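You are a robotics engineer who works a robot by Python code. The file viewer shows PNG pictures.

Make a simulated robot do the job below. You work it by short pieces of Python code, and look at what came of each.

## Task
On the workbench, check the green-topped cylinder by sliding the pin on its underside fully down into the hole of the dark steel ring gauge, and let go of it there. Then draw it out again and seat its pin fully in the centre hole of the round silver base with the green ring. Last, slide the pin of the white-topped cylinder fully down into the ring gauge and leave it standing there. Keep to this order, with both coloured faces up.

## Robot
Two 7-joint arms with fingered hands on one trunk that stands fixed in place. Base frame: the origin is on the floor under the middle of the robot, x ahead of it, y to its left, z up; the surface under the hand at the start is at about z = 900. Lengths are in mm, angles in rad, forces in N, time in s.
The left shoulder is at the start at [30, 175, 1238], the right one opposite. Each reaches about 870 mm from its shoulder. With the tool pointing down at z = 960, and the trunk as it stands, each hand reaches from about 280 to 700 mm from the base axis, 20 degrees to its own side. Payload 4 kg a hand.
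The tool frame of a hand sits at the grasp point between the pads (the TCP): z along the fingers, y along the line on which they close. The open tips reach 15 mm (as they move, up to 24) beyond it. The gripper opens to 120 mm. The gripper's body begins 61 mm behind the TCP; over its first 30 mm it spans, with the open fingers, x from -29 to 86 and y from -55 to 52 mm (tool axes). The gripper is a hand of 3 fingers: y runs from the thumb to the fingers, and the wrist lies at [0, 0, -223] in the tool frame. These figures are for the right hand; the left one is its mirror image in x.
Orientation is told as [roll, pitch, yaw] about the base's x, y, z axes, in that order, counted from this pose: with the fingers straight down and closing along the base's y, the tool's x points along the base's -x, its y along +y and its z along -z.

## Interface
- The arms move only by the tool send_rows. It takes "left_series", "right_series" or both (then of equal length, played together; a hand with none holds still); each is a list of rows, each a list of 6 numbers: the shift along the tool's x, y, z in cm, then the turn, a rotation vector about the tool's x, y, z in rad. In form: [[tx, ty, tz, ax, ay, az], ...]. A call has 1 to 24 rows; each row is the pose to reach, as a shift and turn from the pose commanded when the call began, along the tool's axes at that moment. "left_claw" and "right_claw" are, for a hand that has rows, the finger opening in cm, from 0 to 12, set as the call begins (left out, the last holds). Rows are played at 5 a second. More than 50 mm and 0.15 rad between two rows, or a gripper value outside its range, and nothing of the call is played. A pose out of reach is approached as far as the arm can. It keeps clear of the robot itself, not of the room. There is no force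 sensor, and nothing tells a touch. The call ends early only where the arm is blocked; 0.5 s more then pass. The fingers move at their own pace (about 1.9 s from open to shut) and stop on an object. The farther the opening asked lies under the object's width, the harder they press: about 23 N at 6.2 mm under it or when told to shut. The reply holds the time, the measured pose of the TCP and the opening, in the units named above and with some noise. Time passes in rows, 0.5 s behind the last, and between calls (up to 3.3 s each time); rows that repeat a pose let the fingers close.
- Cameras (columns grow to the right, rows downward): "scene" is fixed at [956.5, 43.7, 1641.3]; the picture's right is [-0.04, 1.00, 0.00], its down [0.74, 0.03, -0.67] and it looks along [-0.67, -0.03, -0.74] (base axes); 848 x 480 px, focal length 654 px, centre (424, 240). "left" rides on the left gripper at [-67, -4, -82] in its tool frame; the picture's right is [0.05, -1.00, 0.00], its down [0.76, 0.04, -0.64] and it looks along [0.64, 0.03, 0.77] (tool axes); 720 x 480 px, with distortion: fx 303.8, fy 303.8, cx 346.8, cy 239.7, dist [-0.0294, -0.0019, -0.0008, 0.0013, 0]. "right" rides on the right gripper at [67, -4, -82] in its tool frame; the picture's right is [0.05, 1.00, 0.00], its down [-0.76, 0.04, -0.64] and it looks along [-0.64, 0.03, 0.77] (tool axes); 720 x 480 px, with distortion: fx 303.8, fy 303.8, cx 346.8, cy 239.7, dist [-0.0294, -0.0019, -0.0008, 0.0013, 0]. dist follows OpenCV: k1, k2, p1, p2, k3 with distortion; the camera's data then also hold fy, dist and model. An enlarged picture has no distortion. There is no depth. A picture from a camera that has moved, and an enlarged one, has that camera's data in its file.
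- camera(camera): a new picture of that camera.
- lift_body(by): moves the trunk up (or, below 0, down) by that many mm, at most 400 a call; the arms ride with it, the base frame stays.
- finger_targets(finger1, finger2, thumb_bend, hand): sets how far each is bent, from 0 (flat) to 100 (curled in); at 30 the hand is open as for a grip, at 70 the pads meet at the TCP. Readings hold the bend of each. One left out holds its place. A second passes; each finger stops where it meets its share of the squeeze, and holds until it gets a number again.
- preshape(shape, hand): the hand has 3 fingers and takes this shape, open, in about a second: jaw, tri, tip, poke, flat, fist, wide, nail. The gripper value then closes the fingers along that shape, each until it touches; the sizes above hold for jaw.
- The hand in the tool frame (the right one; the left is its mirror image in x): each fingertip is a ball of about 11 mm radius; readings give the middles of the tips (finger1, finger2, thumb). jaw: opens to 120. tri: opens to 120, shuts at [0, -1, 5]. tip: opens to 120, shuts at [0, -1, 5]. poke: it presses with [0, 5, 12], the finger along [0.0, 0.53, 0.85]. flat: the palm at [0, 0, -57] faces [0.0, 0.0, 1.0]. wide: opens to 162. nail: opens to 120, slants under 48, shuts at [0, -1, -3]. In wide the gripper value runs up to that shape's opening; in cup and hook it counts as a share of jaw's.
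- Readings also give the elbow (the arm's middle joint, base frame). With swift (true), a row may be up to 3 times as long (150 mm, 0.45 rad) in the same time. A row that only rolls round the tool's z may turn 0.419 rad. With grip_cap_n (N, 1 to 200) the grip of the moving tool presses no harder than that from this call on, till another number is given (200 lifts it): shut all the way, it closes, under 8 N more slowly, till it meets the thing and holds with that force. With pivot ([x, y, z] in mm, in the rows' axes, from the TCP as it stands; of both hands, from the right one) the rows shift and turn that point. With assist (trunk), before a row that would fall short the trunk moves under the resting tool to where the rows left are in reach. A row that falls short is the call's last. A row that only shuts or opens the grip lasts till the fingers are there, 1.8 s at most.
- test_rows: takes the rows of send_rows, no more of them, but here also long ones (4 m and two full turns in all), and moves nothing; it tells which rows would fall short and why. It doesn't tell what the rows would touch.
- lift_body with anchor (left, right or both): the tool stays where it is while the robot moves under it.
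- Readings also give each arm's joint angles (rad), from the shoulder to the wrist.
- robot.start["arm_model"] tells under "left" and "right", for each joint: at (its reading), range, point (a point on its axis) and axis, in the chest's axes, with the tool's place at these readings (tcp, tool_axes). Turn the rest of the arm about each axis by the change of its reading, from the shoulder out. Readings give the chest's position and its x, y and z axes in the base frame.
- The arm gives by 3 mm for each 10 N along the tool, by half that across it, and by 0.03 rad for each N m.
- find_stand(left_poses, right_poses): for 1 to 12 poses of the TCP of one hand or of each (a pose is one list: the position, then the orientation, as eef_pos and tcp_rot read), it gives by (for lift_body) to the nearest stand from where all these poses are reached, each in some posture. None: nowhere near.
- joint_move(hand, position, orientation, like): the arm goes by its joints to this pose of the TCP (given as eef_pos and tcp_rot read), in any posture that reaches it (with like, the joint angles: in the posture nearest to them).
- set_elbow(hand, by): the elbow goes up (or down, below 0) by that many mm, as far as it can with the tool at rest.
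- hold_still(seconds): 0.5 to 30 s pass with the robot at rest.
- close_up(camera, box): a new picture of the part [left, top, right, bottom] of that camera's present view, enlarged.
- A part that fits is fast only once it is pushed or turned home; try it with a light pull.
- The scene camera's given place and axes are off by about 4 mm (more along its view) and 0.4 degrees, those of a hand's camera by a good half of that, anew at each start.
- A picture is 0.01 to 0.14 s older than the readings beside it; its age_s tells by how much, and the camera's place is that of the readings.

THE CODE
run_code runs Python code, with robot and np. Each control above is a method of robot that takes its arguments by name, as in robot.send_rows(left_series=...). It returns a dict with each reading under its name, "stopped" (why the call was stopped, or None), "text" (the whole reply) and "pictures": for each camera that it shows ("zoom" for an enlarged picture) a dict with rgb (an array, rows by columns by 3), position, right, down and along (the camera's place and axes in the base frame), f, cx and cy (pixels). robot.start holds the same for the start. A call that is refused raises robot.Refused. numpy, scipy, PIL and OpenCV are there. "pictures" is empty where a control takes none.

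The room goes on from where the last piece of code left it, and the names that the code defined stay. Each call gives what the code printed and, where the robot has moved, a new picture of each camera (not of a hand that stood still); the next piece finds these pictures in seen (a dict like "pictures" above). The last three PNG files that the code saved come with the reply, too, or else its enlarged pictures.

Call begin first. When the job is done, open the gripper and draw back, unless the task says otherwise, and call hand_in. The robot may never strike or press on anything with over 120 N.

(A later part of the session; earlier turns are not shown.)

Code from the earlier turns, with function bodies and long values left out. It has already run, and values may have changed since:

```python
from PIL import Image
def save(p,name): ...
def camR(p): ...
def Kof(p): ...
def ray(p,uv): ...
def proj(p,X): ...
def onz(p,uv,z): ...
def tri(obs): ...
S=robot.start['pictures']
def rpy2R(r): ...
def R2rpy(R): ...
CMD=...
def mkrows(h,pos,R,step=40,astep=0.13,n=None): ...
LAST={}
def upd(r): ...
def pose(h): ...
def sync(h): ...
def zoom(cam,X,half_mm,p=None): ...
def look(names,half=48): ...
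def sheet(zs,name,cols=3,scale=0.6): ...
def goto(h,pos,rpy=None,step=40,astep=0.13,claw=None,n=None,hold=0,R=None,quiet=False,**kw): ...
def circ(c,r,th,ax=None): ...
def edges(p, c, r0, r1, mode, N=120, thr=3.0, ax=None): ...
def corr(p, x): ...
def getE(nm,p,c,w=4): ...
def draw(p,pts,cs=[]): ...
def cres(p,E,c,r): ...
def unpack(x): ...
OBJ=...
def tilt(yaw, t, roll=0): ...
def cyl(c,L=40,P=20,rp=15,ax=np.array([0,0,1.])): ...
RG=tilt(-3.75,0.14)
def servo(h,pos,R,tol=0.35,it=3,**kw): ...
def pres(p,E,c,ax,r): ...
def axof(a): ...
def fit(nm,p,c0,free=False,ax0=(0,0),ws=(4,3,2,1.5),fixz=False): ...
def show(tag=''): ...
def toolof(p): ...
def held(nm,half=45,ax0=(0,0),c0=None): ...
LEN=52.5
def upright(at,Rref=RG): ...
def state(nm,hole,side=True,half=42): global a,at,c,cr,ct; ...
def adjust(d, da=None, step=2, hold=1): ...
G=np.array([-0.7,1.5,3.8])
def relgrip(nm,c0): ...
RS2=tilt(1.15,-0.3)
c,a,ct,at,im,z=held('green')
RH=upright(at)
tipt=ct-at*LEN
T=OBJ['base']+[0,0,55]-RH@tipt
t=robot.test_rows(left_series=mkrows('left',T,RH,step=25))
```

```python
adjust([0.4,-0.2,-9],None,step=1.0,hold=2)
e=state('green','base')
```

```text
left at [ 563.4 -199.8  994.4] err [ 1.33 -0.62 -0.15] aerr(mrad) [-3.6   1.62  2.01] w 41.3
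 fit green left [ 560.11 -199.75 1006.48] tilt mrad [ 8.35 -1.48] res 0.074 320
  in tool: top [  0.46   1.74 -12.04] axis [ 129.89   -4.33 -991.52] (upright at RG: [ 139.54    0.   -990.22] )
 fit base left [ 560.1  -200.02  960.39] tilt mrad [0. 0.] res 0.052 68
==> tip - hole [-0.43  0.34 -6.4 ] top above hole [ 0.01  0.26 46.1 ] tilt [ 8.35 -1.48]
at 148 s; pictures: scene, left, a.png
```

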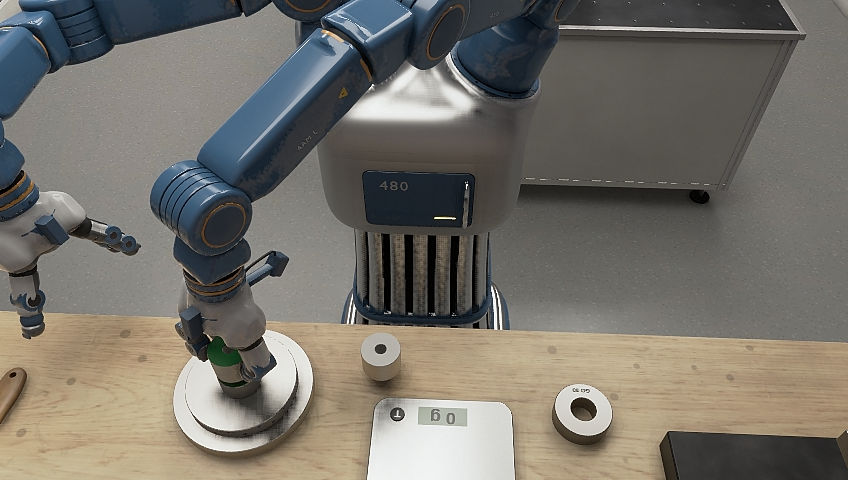

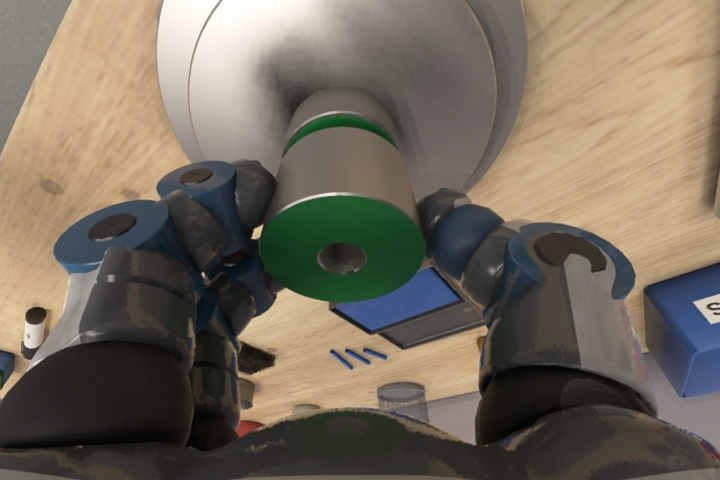

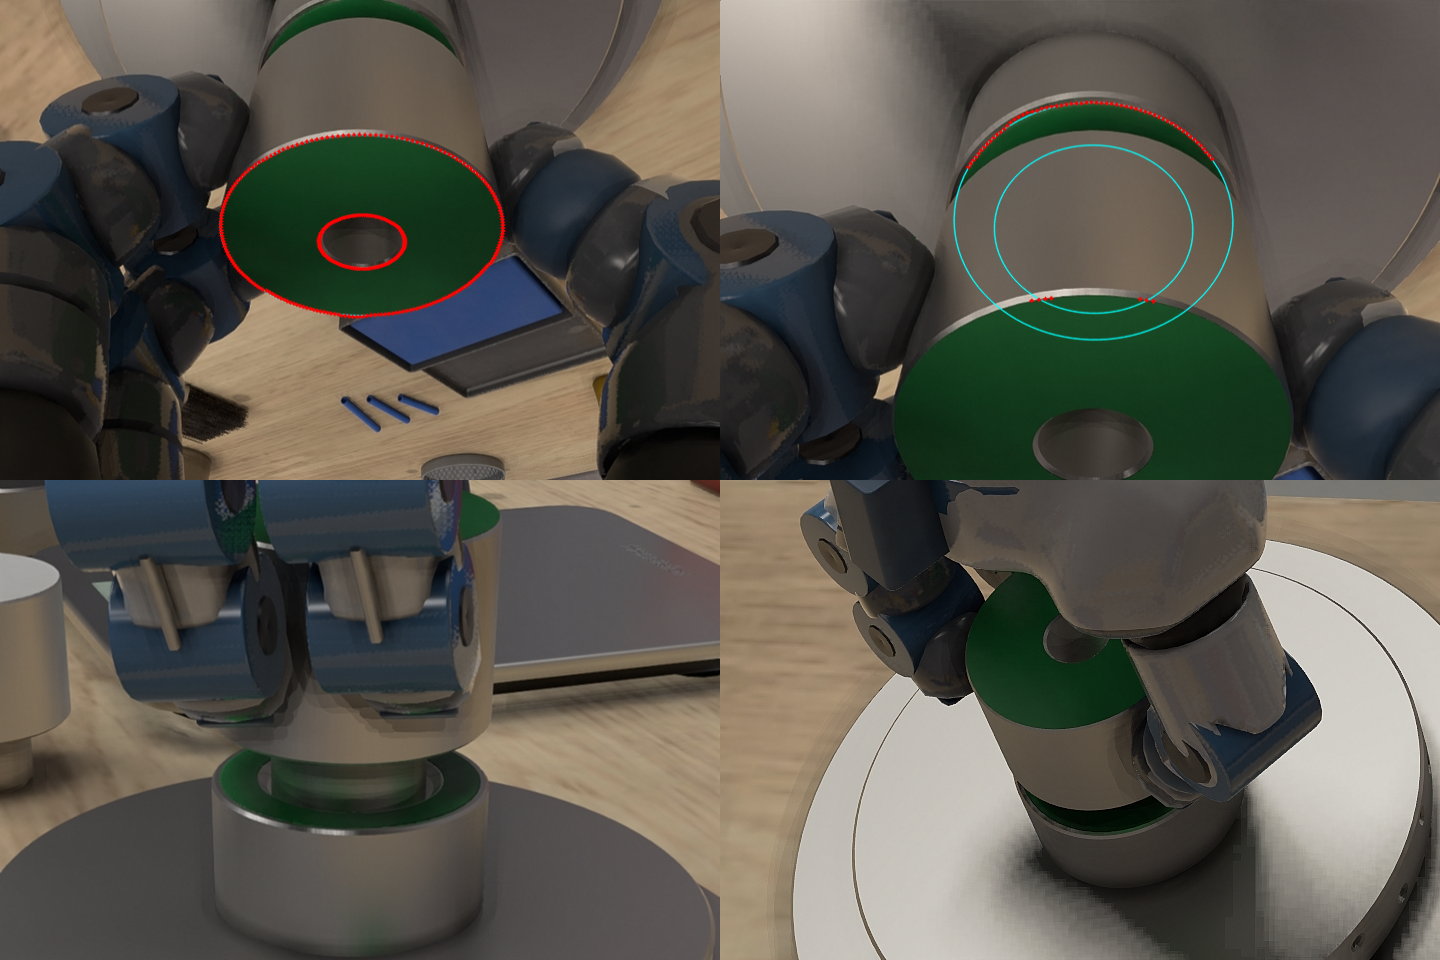

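```python
adjust([0,0,-12.3],None,step=1.3,hold=2)
c,a,ct,at,im,z=held('green'); print(c-OBJ['base'])
sheet([im,zoom('left',OBJ['base'],42),np.ascontiguousarray(zoom('right',OBJ['base']+[0,0,8],36)['rgb'][::-1,::-1]),np.ascontiguousarray(zoom('scene',OBJ['base']+[0,0,15],55)['rgb'][:,64:784])],'a.png',cols=2,scale=1)
```

```text
left at [ 562.5 -198.5  981.8] err [ 0.43  0.68 -0.45] aerr(mrad) [-2.46  3.26  3.01] w 41.3
 fit green left [ 560.37 -200.01  993.46] tilt mrad [-0.53 -0.4 ] res 0.041 320
  in tool: top [  0.53   1.67 -12.14] axis [ 121.65   -0.18 -992.57] (upright at RG: [ 139.54    0.   -990.22] )
[ 1.17  1.19 33.46]
at 151 s; pictures: scene, left, a.png
```

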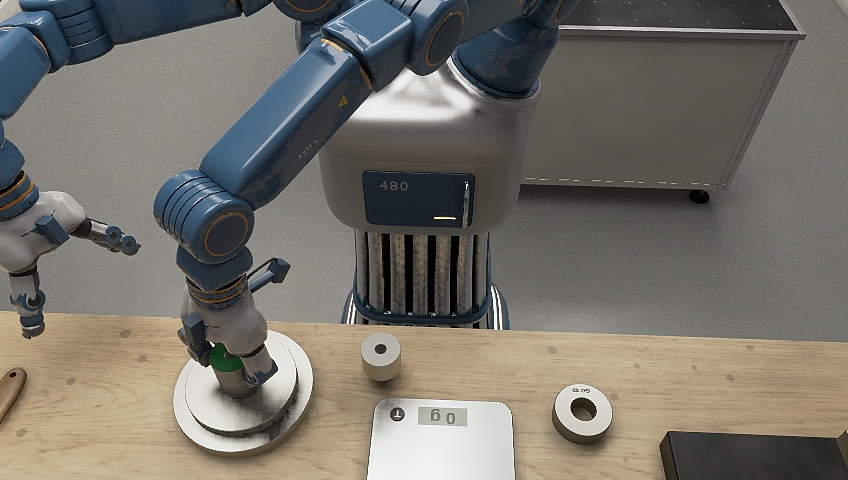

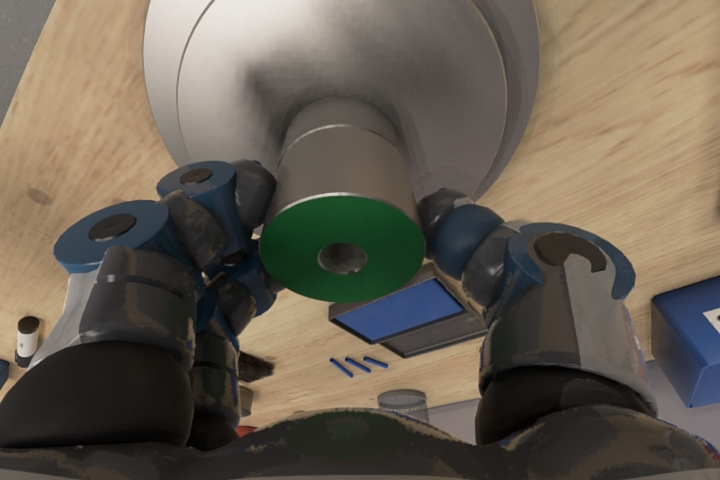

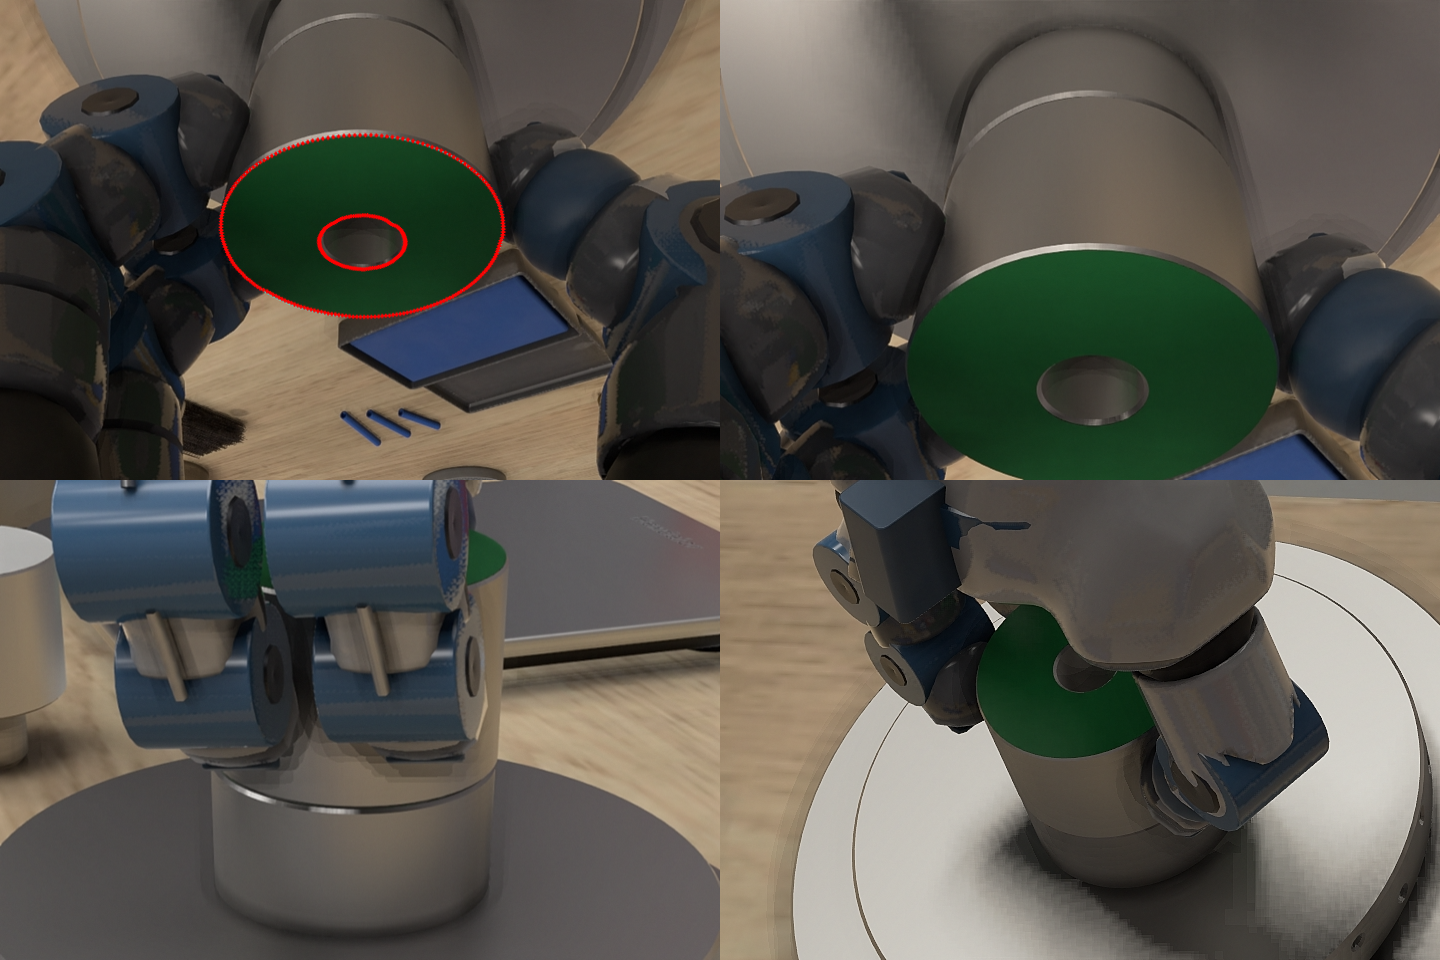

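```python
adjust([0,0,-0.7],None,step=1.3,hold=2)
goto('left',CMD['left'][0],claw=8.0,hold=7)
goto('left',CMD['left'][0]+[0,0,70],R=RG,step=12,hold=2)
upd(robot.hold_still(seconds=1.5))
z=zoom('left',OBJ['base']+[0,0,20],45)
cg,ag,im=fit('green',z,OBJ['base']+[0,0,34],free=True); print(cg-OBJ['base'])
sheet([im,np.ascontiguousarray(zoom('right',OBJ['base']+[0,0,10],40)['rgb'][::-1,::-1]),np.ascontiguousarray(zoom('scene',OBJ['base']+[0,0,15],55)['rgb'][:,64:784])],'a.png',cols=2,scale=1)
```

```text
left at [ 562.5 -198.7  981.6] err [0.43 0.48 0.05] aerr(mrad) [-4.9   4.97 -0.36] w 41.3
left at [ 561.8 -199.2  980.8] err [-0.27 -0.02 -0.75] aerr(mrad) [-1.4   1.31  2.25] w 79.2
left at [ 560.5 -200.3 1051.7] err [-1.57 -1.12  0.15] aerr(mrad) [3.67 3.54 2.95] w 79.5
 fit green left [ 560.41 -200.49  994.43] tilt mrad [1.86 7.31] res 0.029 320
[ 1.21  0.71 34.43]
at 158 s; pictures: scene, left, a.png
```

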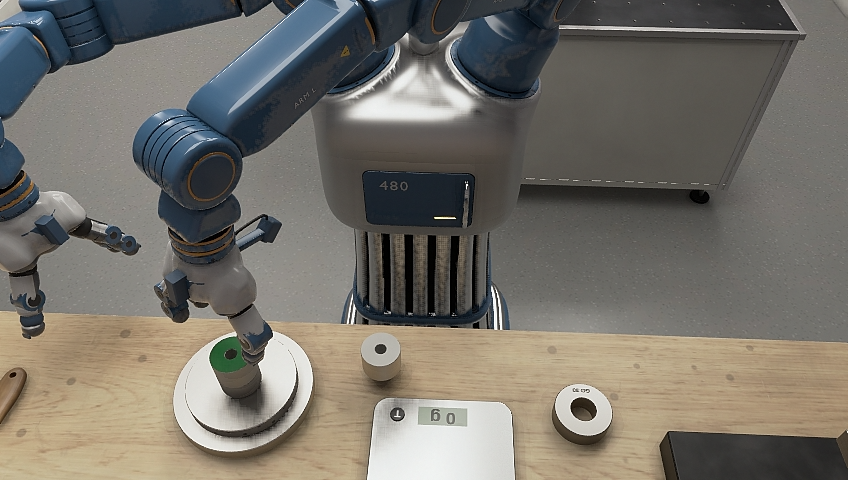

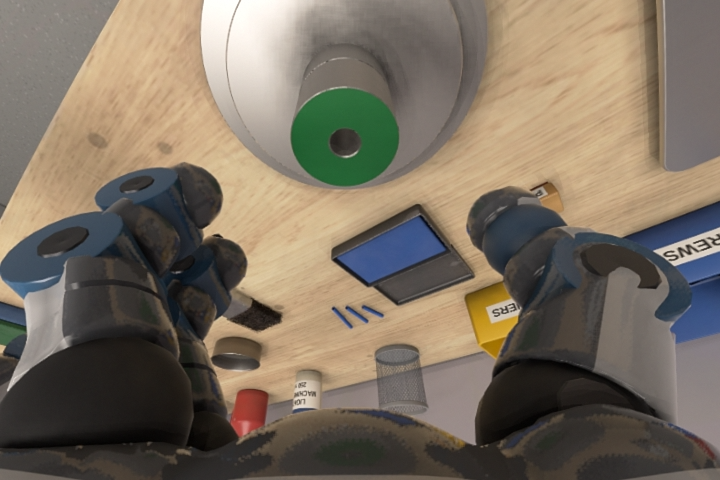

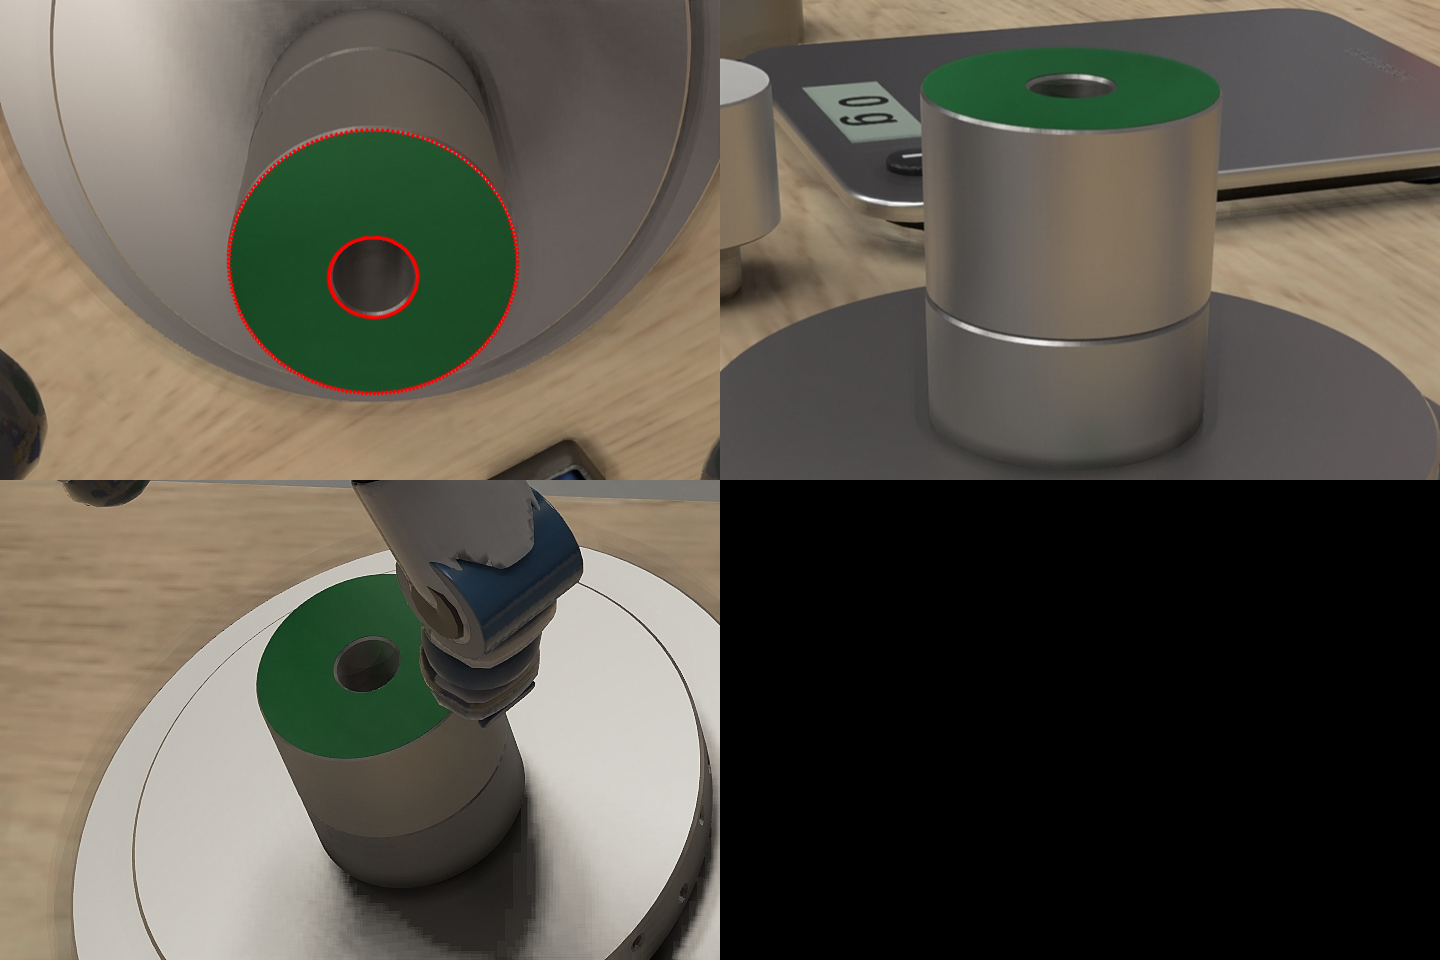

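```python
print('scale T button',tri([(S['scene'],(397,414)),(S['right'],(484,141.5)),(S['left'],(654,15))]))
print('scale near edge',onz(S['scene'],[(385,399),(500,402)],918))
tgt=OBJ['white']-[0,0,15]-RG@G
goto('left',[tgt[0],tgt[1],1055],R=RG,step=30)
goto('left',tgt+[0,0,40],R=RG,step=15,hold=2)
z=zoom('left',OBJ['white'],45); cw,_,im=fit('white',z,OBJ['white']); fit('white',z,OBJ['white'],free=True)
Image.fromarray(im).save('a.png'); print(LAST['left_joint angles'])
```

```text
scale T button (array([590.57,  -5.84, 924.99]), [array([-1.2,  3.1]), array([1.4, 0.5]), array([-0.9,  4.6])])
scale near edge [[563.52 -21.23 918.  ]
 [561.47 119.35 918.  ]]
left at [ 518.5  -28.9 1054.3] err [-2.19  0.51 -0.7 ] aerr(mrad) [-1.96 -1.08 -0.33] w 79.5
left at [520.4 -29.3 982.7] err [-0.29  0.11 -1.23] aerr(mrad) [1.38 0.26 3.95] w 79.5
 fit white left [519.86 -29.45 955.6 ] tilt mrad [0. 0.] res 0.052 320
 fit white left [519.95 -29.49 955.46] tilt mrad [1.7  6.41] res 0.042 320
[-0.485, 0.942, -0.176, 1.587, -0.257, 0.628, -1.607]
at 161 s; pictures: scene, left, a.png
```

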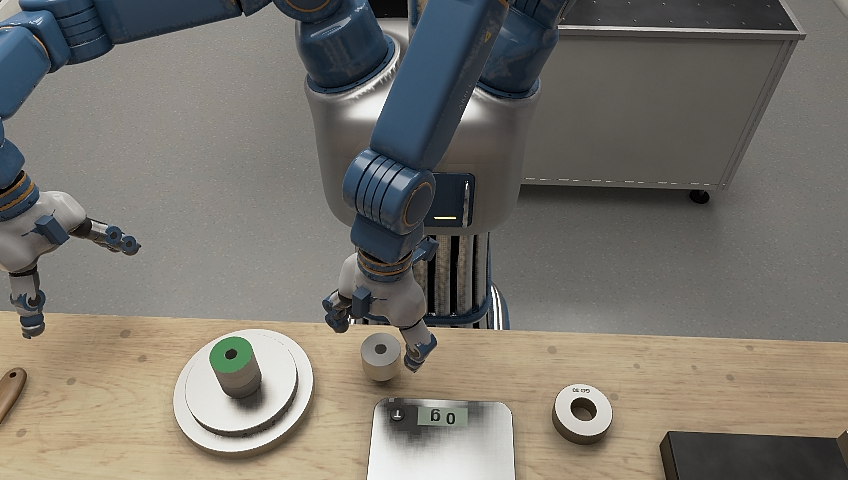

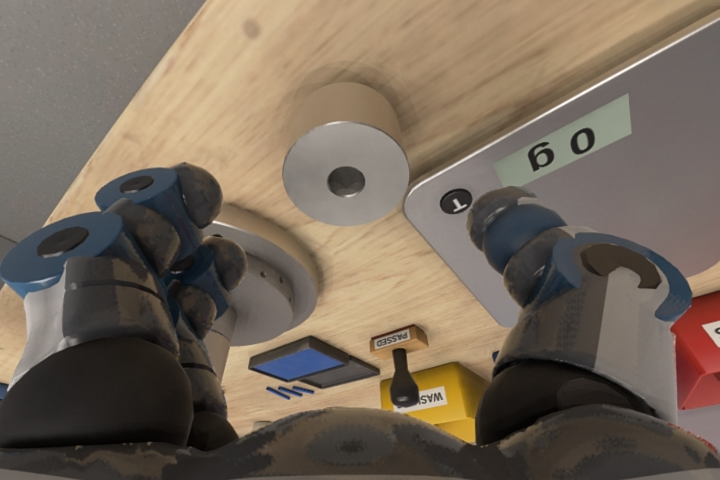

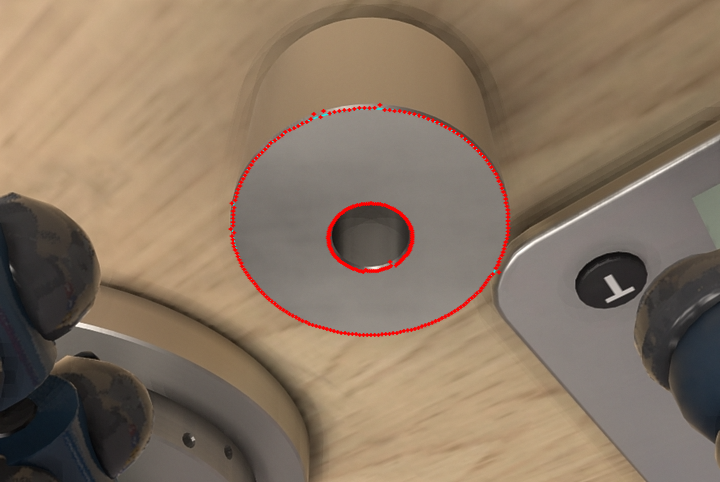

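```python
tgt=cw-[0,0,15]-RG@G
goto('left',CMD['left'][0],claw=7.2,hold=2)
goto('left',tgt+[0,0,4],R=RG,step=8,hold=2)
d=relgrip('white',cw)
assert np.linalg.norm(d)<8
goto('left',CMD['left'][0]+d*[0.7,0.7,0.9],step=2,hold=2)
d=relgrip('white',cw)
assert np.linalg.norm(d)<2.5
r=goto('left',CMD['left'][0],claw=5.8,hold=4)
r=goto('left',CMD['left'][0],claw=3.0,hold=8); print(r['left_fingertips'],r['left_bend'])
r=goto('left',CMD['left'][0]+[0,0,15],step=4,hold=2)
c,a,ct,at,im,z=held('white')
Image.fromarray(im).save('a.png')
```

```text
left at [520.4 -29.3 983.1] err [-0.29  0.11 -0.83] aerr(mrad) [ 0.24 -1.39  3.95] w 70.7
left at [520.3 -26.7 948. ] err [-0.56  1.61 -0.46] aerr(mrad) [ 0.24 -1.39  3.95] w 71.2
 fit white left [519.77 -30.24 954.55] tilt mrad [0. 0.] res 0.087 319
grip offset [ 0.72 -0.79 -4.17]
left at [520.6 -29.9 944. ] err [-0.76 -1.03 -0.71] aerr(mrad) [ 0.24 -1.39  3.95] w 71.2
 fit white left [519.54 -30.99 954.85] tilt mrad [0. 0.] res 0.091 318
grip offset [-0.33  0.82 -0.83]
left at [520.5 -29.9 944. ] err [-0.86 -1.03 -0.71] aerr(mrad) [ 0.24 -1.39  3.95] w 57.5
left at [521.5 -30.2 943.4] err [ 0.14 -1.33 -1.31] aerr(mrad) [ 0.24 -1.39  3.95] w 42.2
[[-14.5, 32.7, 5.5], [15.6, 29.6, 3.9], [0.3, -31.2, 1.1]] [56.0, 57.0, 56.0]
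left at [520.8 -29.6 959.6] err [-0.56 -0.73 -0.11] aerr(mrad) [ 0.24 -1.39  3.95] w 42.1
 fit white left [519.16 -29.96 971.68] tilt mrad [-21.23  -5.12] res 0.051 314
  in tool: top [  0.6    2.13 -11.21] axis [ 127.2    18.52 -991.7 ] (upright at RG: [ 139.54    0.   -990.22] )
at 171 s; pictures: scene, left, a.png
```

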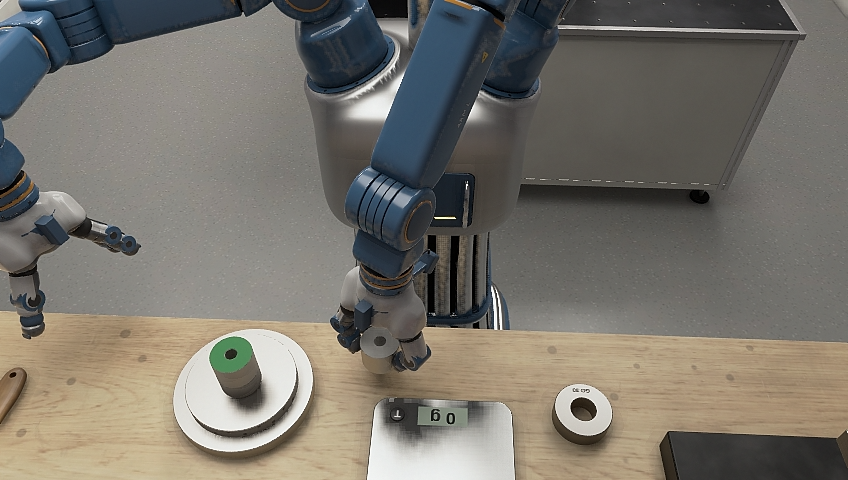

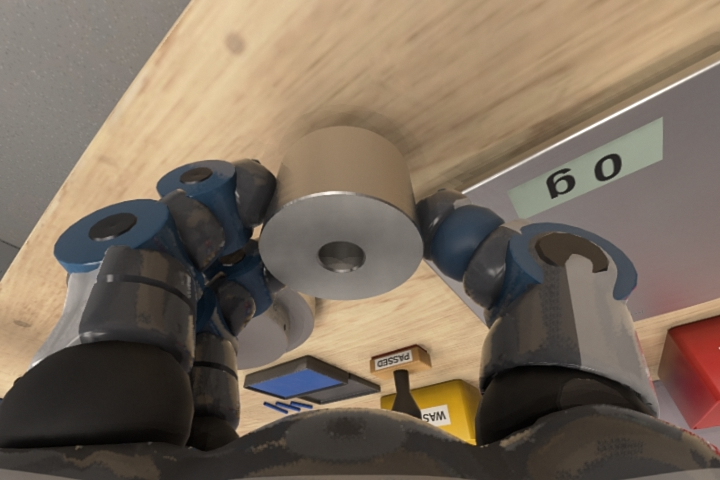

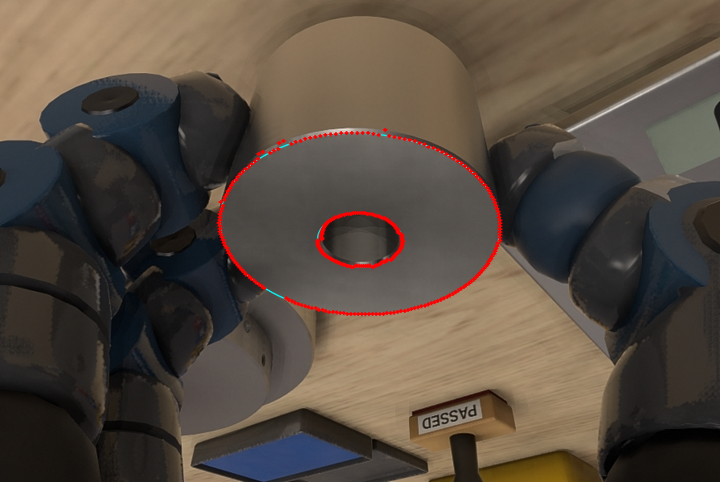

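```python
RH=upright(at); tipt=ct-at*LEN
goto('left',CMD['left'][0]+[0,0,60],step=15)
goto('left',OBJ['ring']+[0,0,55]-RH@tipt,R=RH,step=25,hold=2)
goto('right',(480,-380,1120),R=RS2,step=30)
RS3=tilt(1.35,-0.25)
t=robot.test_rows(right_series=mkrows('right',(510,-40,1120),RS3,step=30)); print(t['text'])
assert 'every row' in t['text']
goto('right',(510,-40,1120),R=RS3,step=30)
t=robot.test_rows(right_series=mkrows('right',(510,-40,1025),RS3,step=20)); print(t['text'])
assert 'every row' in t['text']
goto('right',(510,-40,1025),R=RS3,step=20); print(LAST['right_joint angles'],LAST['right_elbow'])
e=state('white','ring')
```

```text
left at [ 522.5  -27.9 1018.8] err [ 1.14  0.97 -0.91] aerr(mrad) [ 0.81 -0.57 -0.05] w 42.1
left at [ 578.6  220.7 1024.6] err [0.72 0.2  1.43] aerr(mrad) [ 5.26 -0.55  0.91] w 42.1
right at [ 482.  -381.1 1120.8] err [ 2.  -1.1  0.8] aerr(mrad) [-6.65 -0.18  3.12] w 119.8
every row is in reach
right fingertips at the last pose, as now bent (base frame): [[441.0, -39.0, 1110.0], [447.0, -10.0, 1118.0], [582.0, -56.0, 1116.0]]
right at [ 511.9  -36.7 1117.8] err [ 1.9  3.3 -2.2] aerr(mrad) [-8.78  1.99 -5.  ] w 119.8
every row is in reach
right fingertips at the last pose, as now bent (base frame): [[441.0, -39.0, 1015.0], [447.0, -11.0, 1023.0], [582.0, -56.0, 1021.0]]
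right at [ 511.4  -39.1 1024.1] err [ 1.4  0.9 -0.9] aerr(mrad) [-6.07  0.35  4.76] w 119.8
[0.606, 1.388, 1.407, 1.698, -1.508, 1.461, -1.857] [320.6, -339.7, 1200.8]
 fit white left [ 576.72  218.53 1034.34] tilt mrad [20.59 16.96] res 0.043 312
  in tool: top [  0.8    1.14 -11.04] axis [ 135.61   -2.41 -990.76] (upright at RG: [ 139.54    0.   -990.22] )
 fit ring left [574.87 218.53 925.29] tilt mrad [0. 0.] res 0.062 259
==> tip - hole [ 0.77 -0.88 56.56] top above hole [  1.85   0.01 109.04] tilt [20.59 16.96]
at 181 s; pictures: scene, right, left, a.png
```

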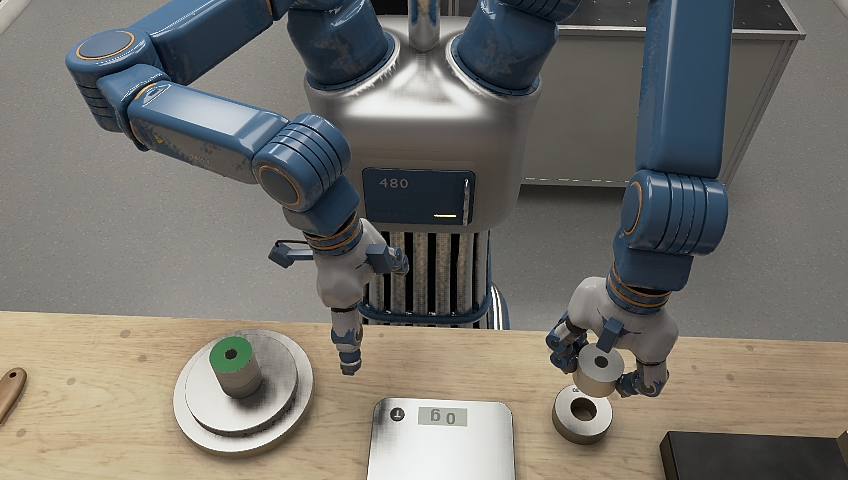

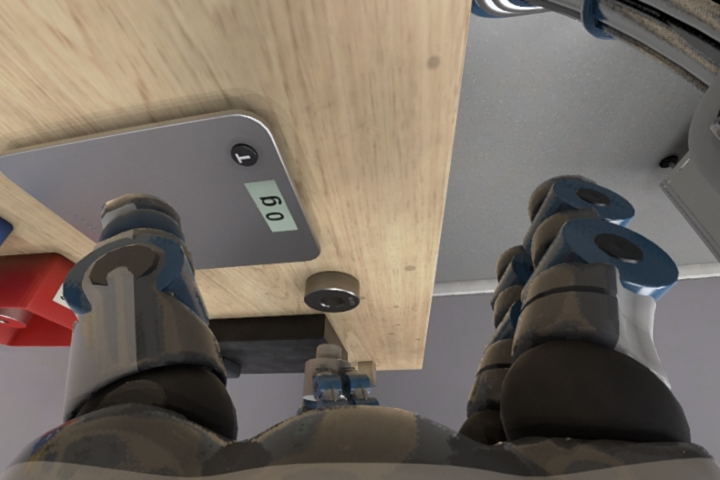

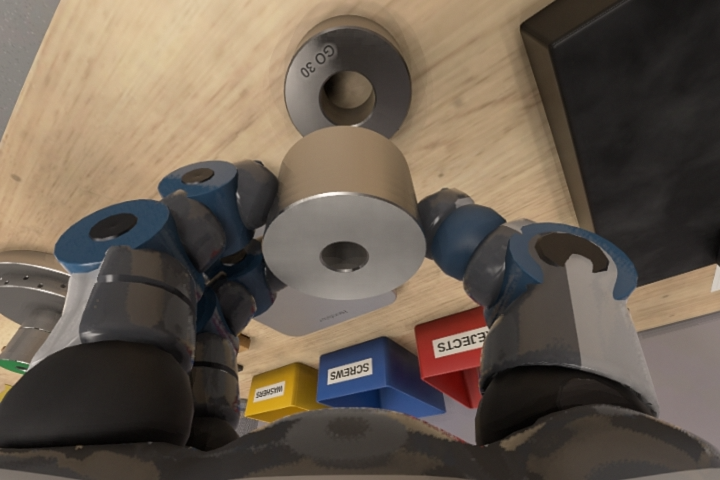

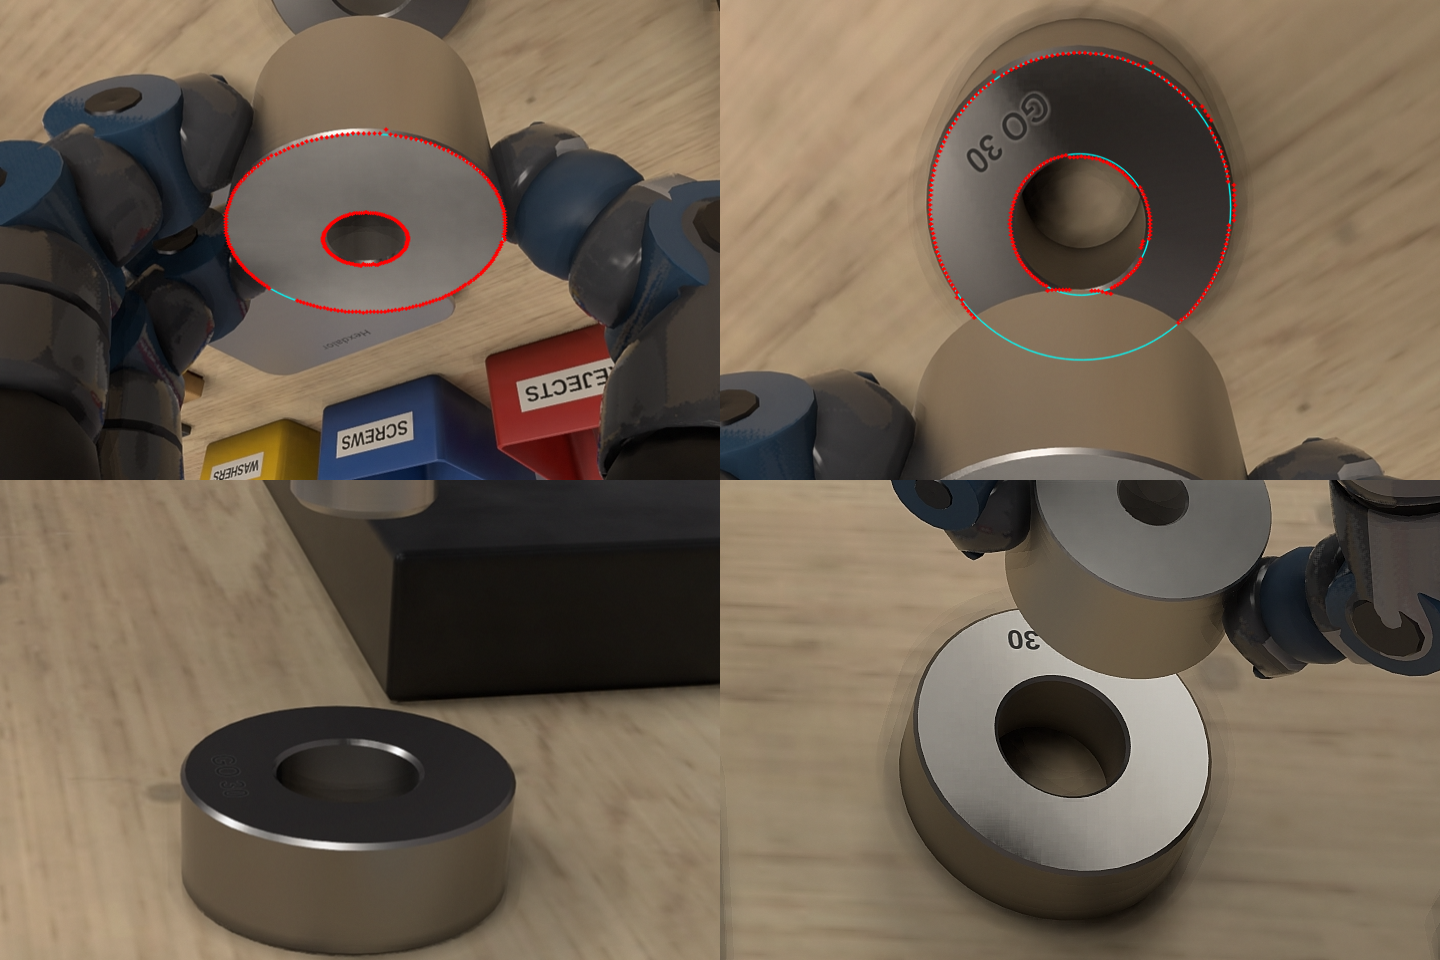

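```python
adjust([-0.4,0.6,-51],(a-[0.003,0.003])*0.9,step=8,hold=2)
e=state('white','ring')
```

```text
left at [576.7 221.5 973.1] err [-0.13  0.92  0.9 ] aerr(mrad) [2.3  1.29 2.02] w 42.0
 fit white left [575.63 221.14 983.67] tilt mrad [ 3.7  -1.94] res 0.049 310
  in tool: top [  0.8    1.14 -11.02] axis [ 134.94   -2.05 -990.85] (upright at RG: [ 139.54    0.   -990.22] )
 fit ring left [576.46 220.87 926.37] tilt mrad [0. 0.] res 0.102 170
==> tip - hole [-1.02  0.37  4.81] top above hole [-0.82  0.27 57.3 ] tilt [ 3.7  -1.94]
at 183 s; pictures: scene, left, a.png
```

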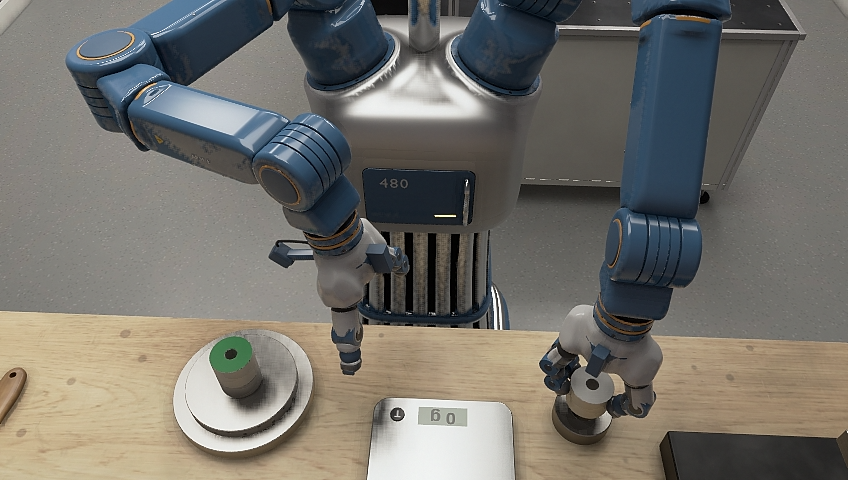

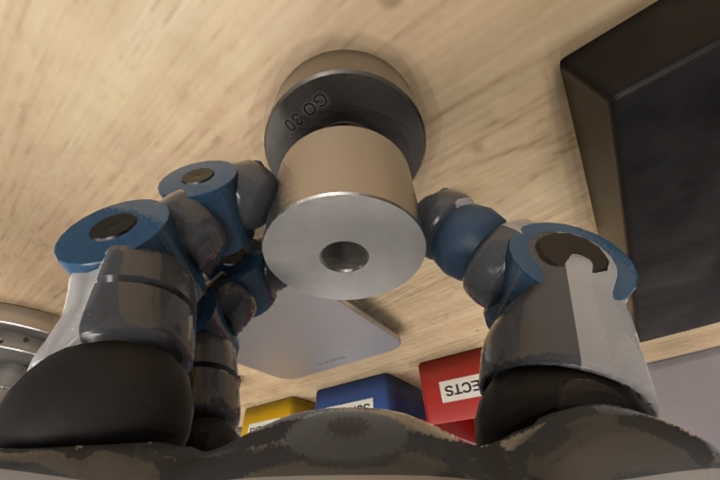

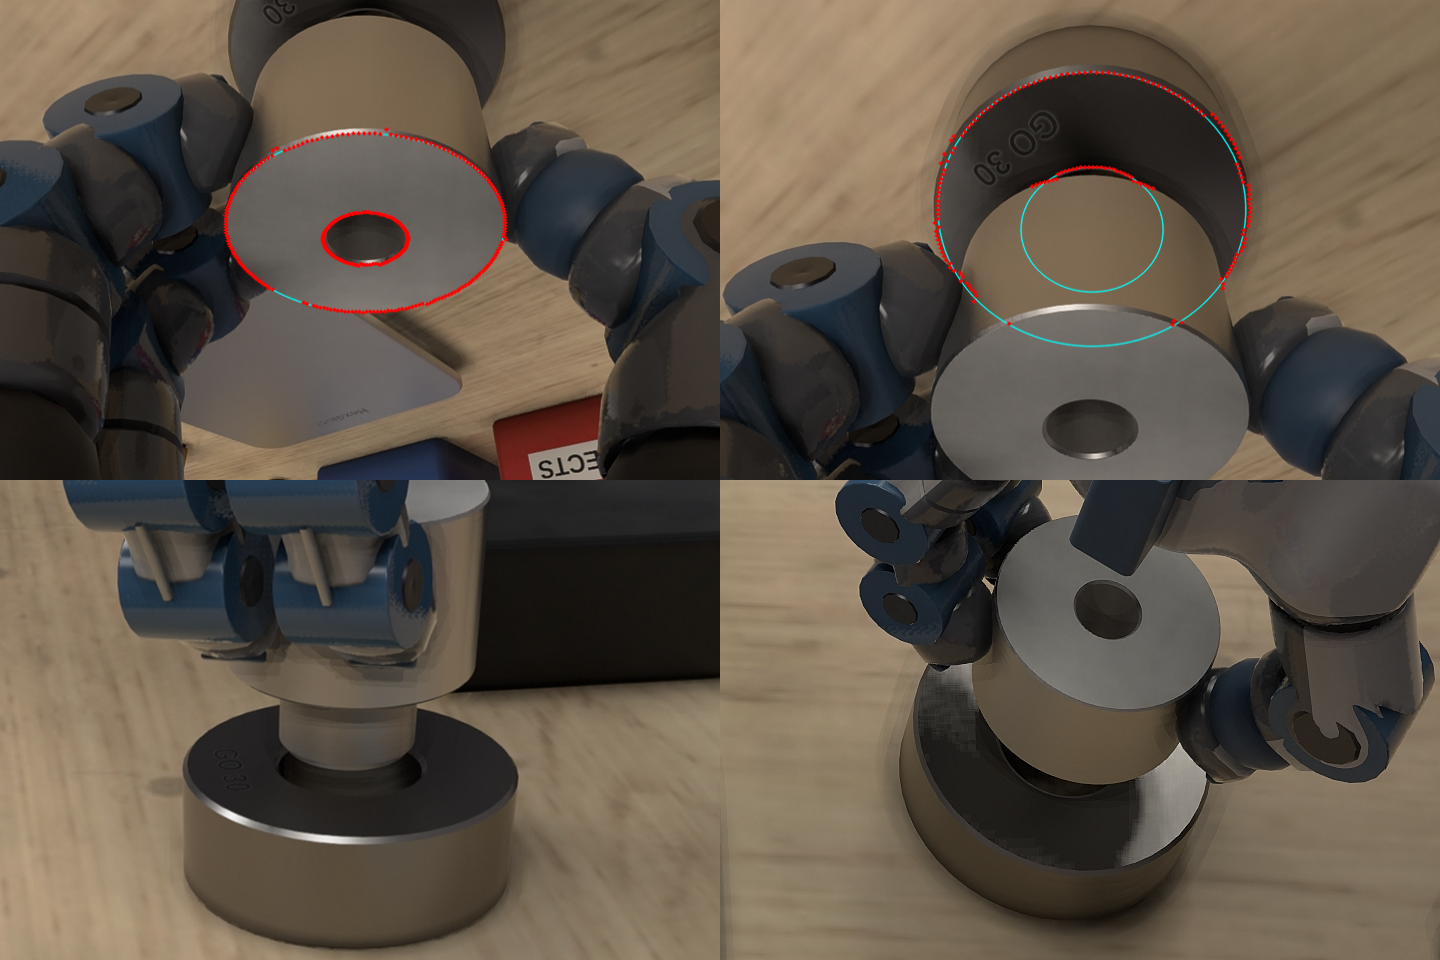

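```python
adjust([0.8,0.0,-2],None,step=1.0,hold=1)
adjust([0,0,-8.5],None,step=1.0,hold=2)
e=state('white','ring')
```

```text
left at [578.2 220.1 970. ] err [ 0.57 -0.48 -0.2 ] aerr(mrad) [ 1.16 -0.35  2.02] w 42.0
left at [577.8 221.7 963.4] err [0.17 1.12 1.7 ] aerr(mrad) [2.3  1.29 2.02] w 42.0
 fit white left [574.83 219.79 973.18] tilt mrad [ 1.12 -0.63] res 0.045 317
  in tool: top [  0.79   1.14 -11.02] axis [ 134.85   -2.28 -990.86] (upright at RG: [ 139.54    0.   -990.22] )
 fit ring left [574.9  218.95 926.48] tilt mrad [0. 0.] res 0.071 131
==> tip - hole [-0.13  0.87 -5.8 ] top above hole [-0.07  0.84 46.7 ] tilt [ 1.12 -0.63]
at 186 s; pictures: scene, left, a.png
```

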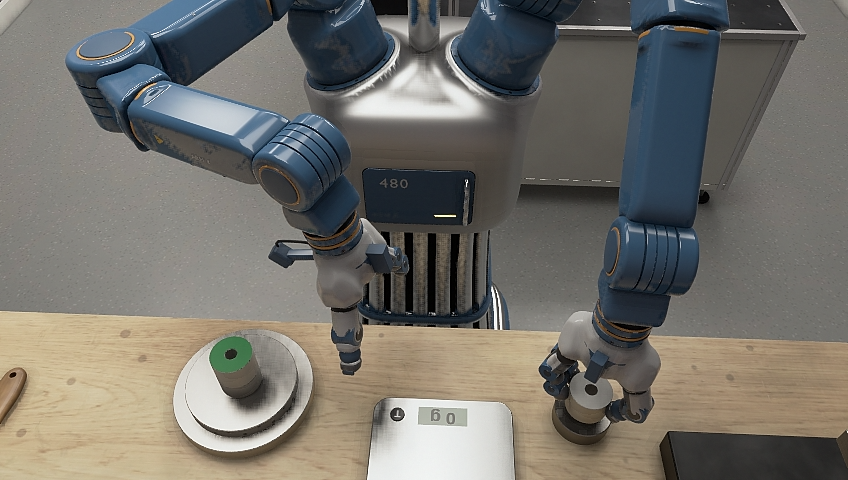

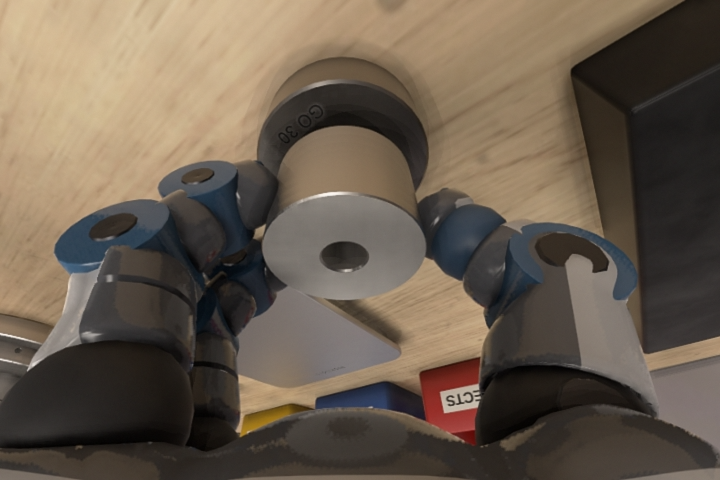

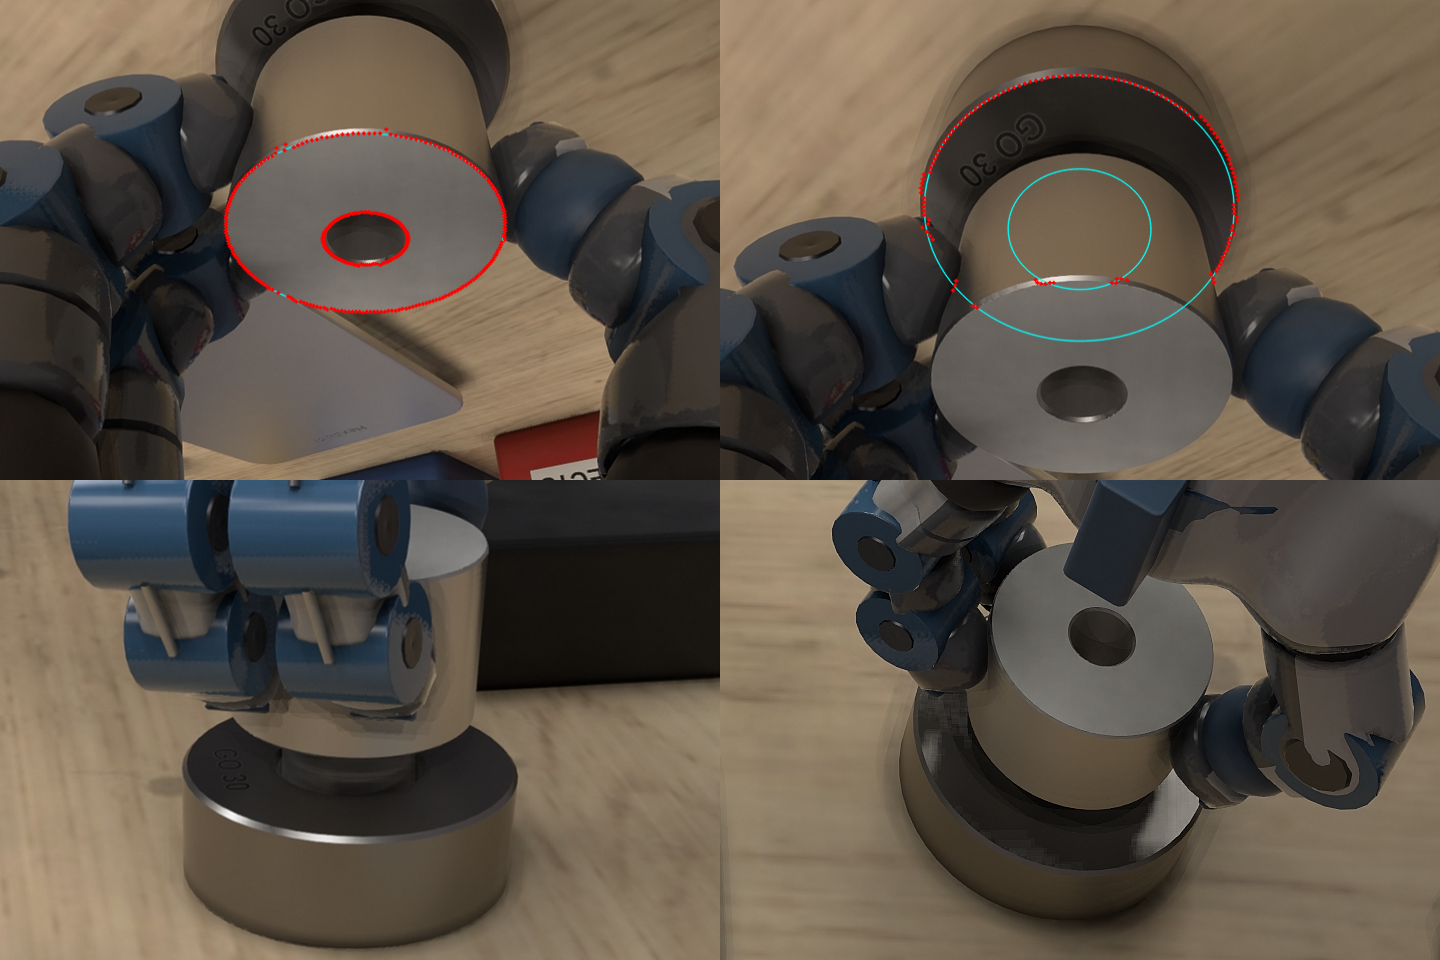

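```python
adjust([0.1,-0.3,-12.8],None,step=1.3,hold=2)
e=state('white','ring')
```

```text
left at [578.8 219.1 950.6] err [ 1.07 -1.18  1.7 ] aerr(mrad) [2.3  1.29 2.02] w 41.3
 fit white left [576.59 219.27 960.81] tilt mrad [1.96 5.45] res 0.043 320
  in tool: top [  0.9    1.07 -11.14] axis [ 130.87   -8.98 -991.36] (upright at RG: [ 139.54    0.   -990.22] )
 fit ring left [575.91 220.38 927.27] tilt mrad [0. 0.] res 0.089 108
==> tip - hole [  0.58  -1.39 -18.95] top above hole [ 0.68 -1.11 33.55] tilt [1.96 5.45]
at 189 s; pictures: scene, left, a.png
```

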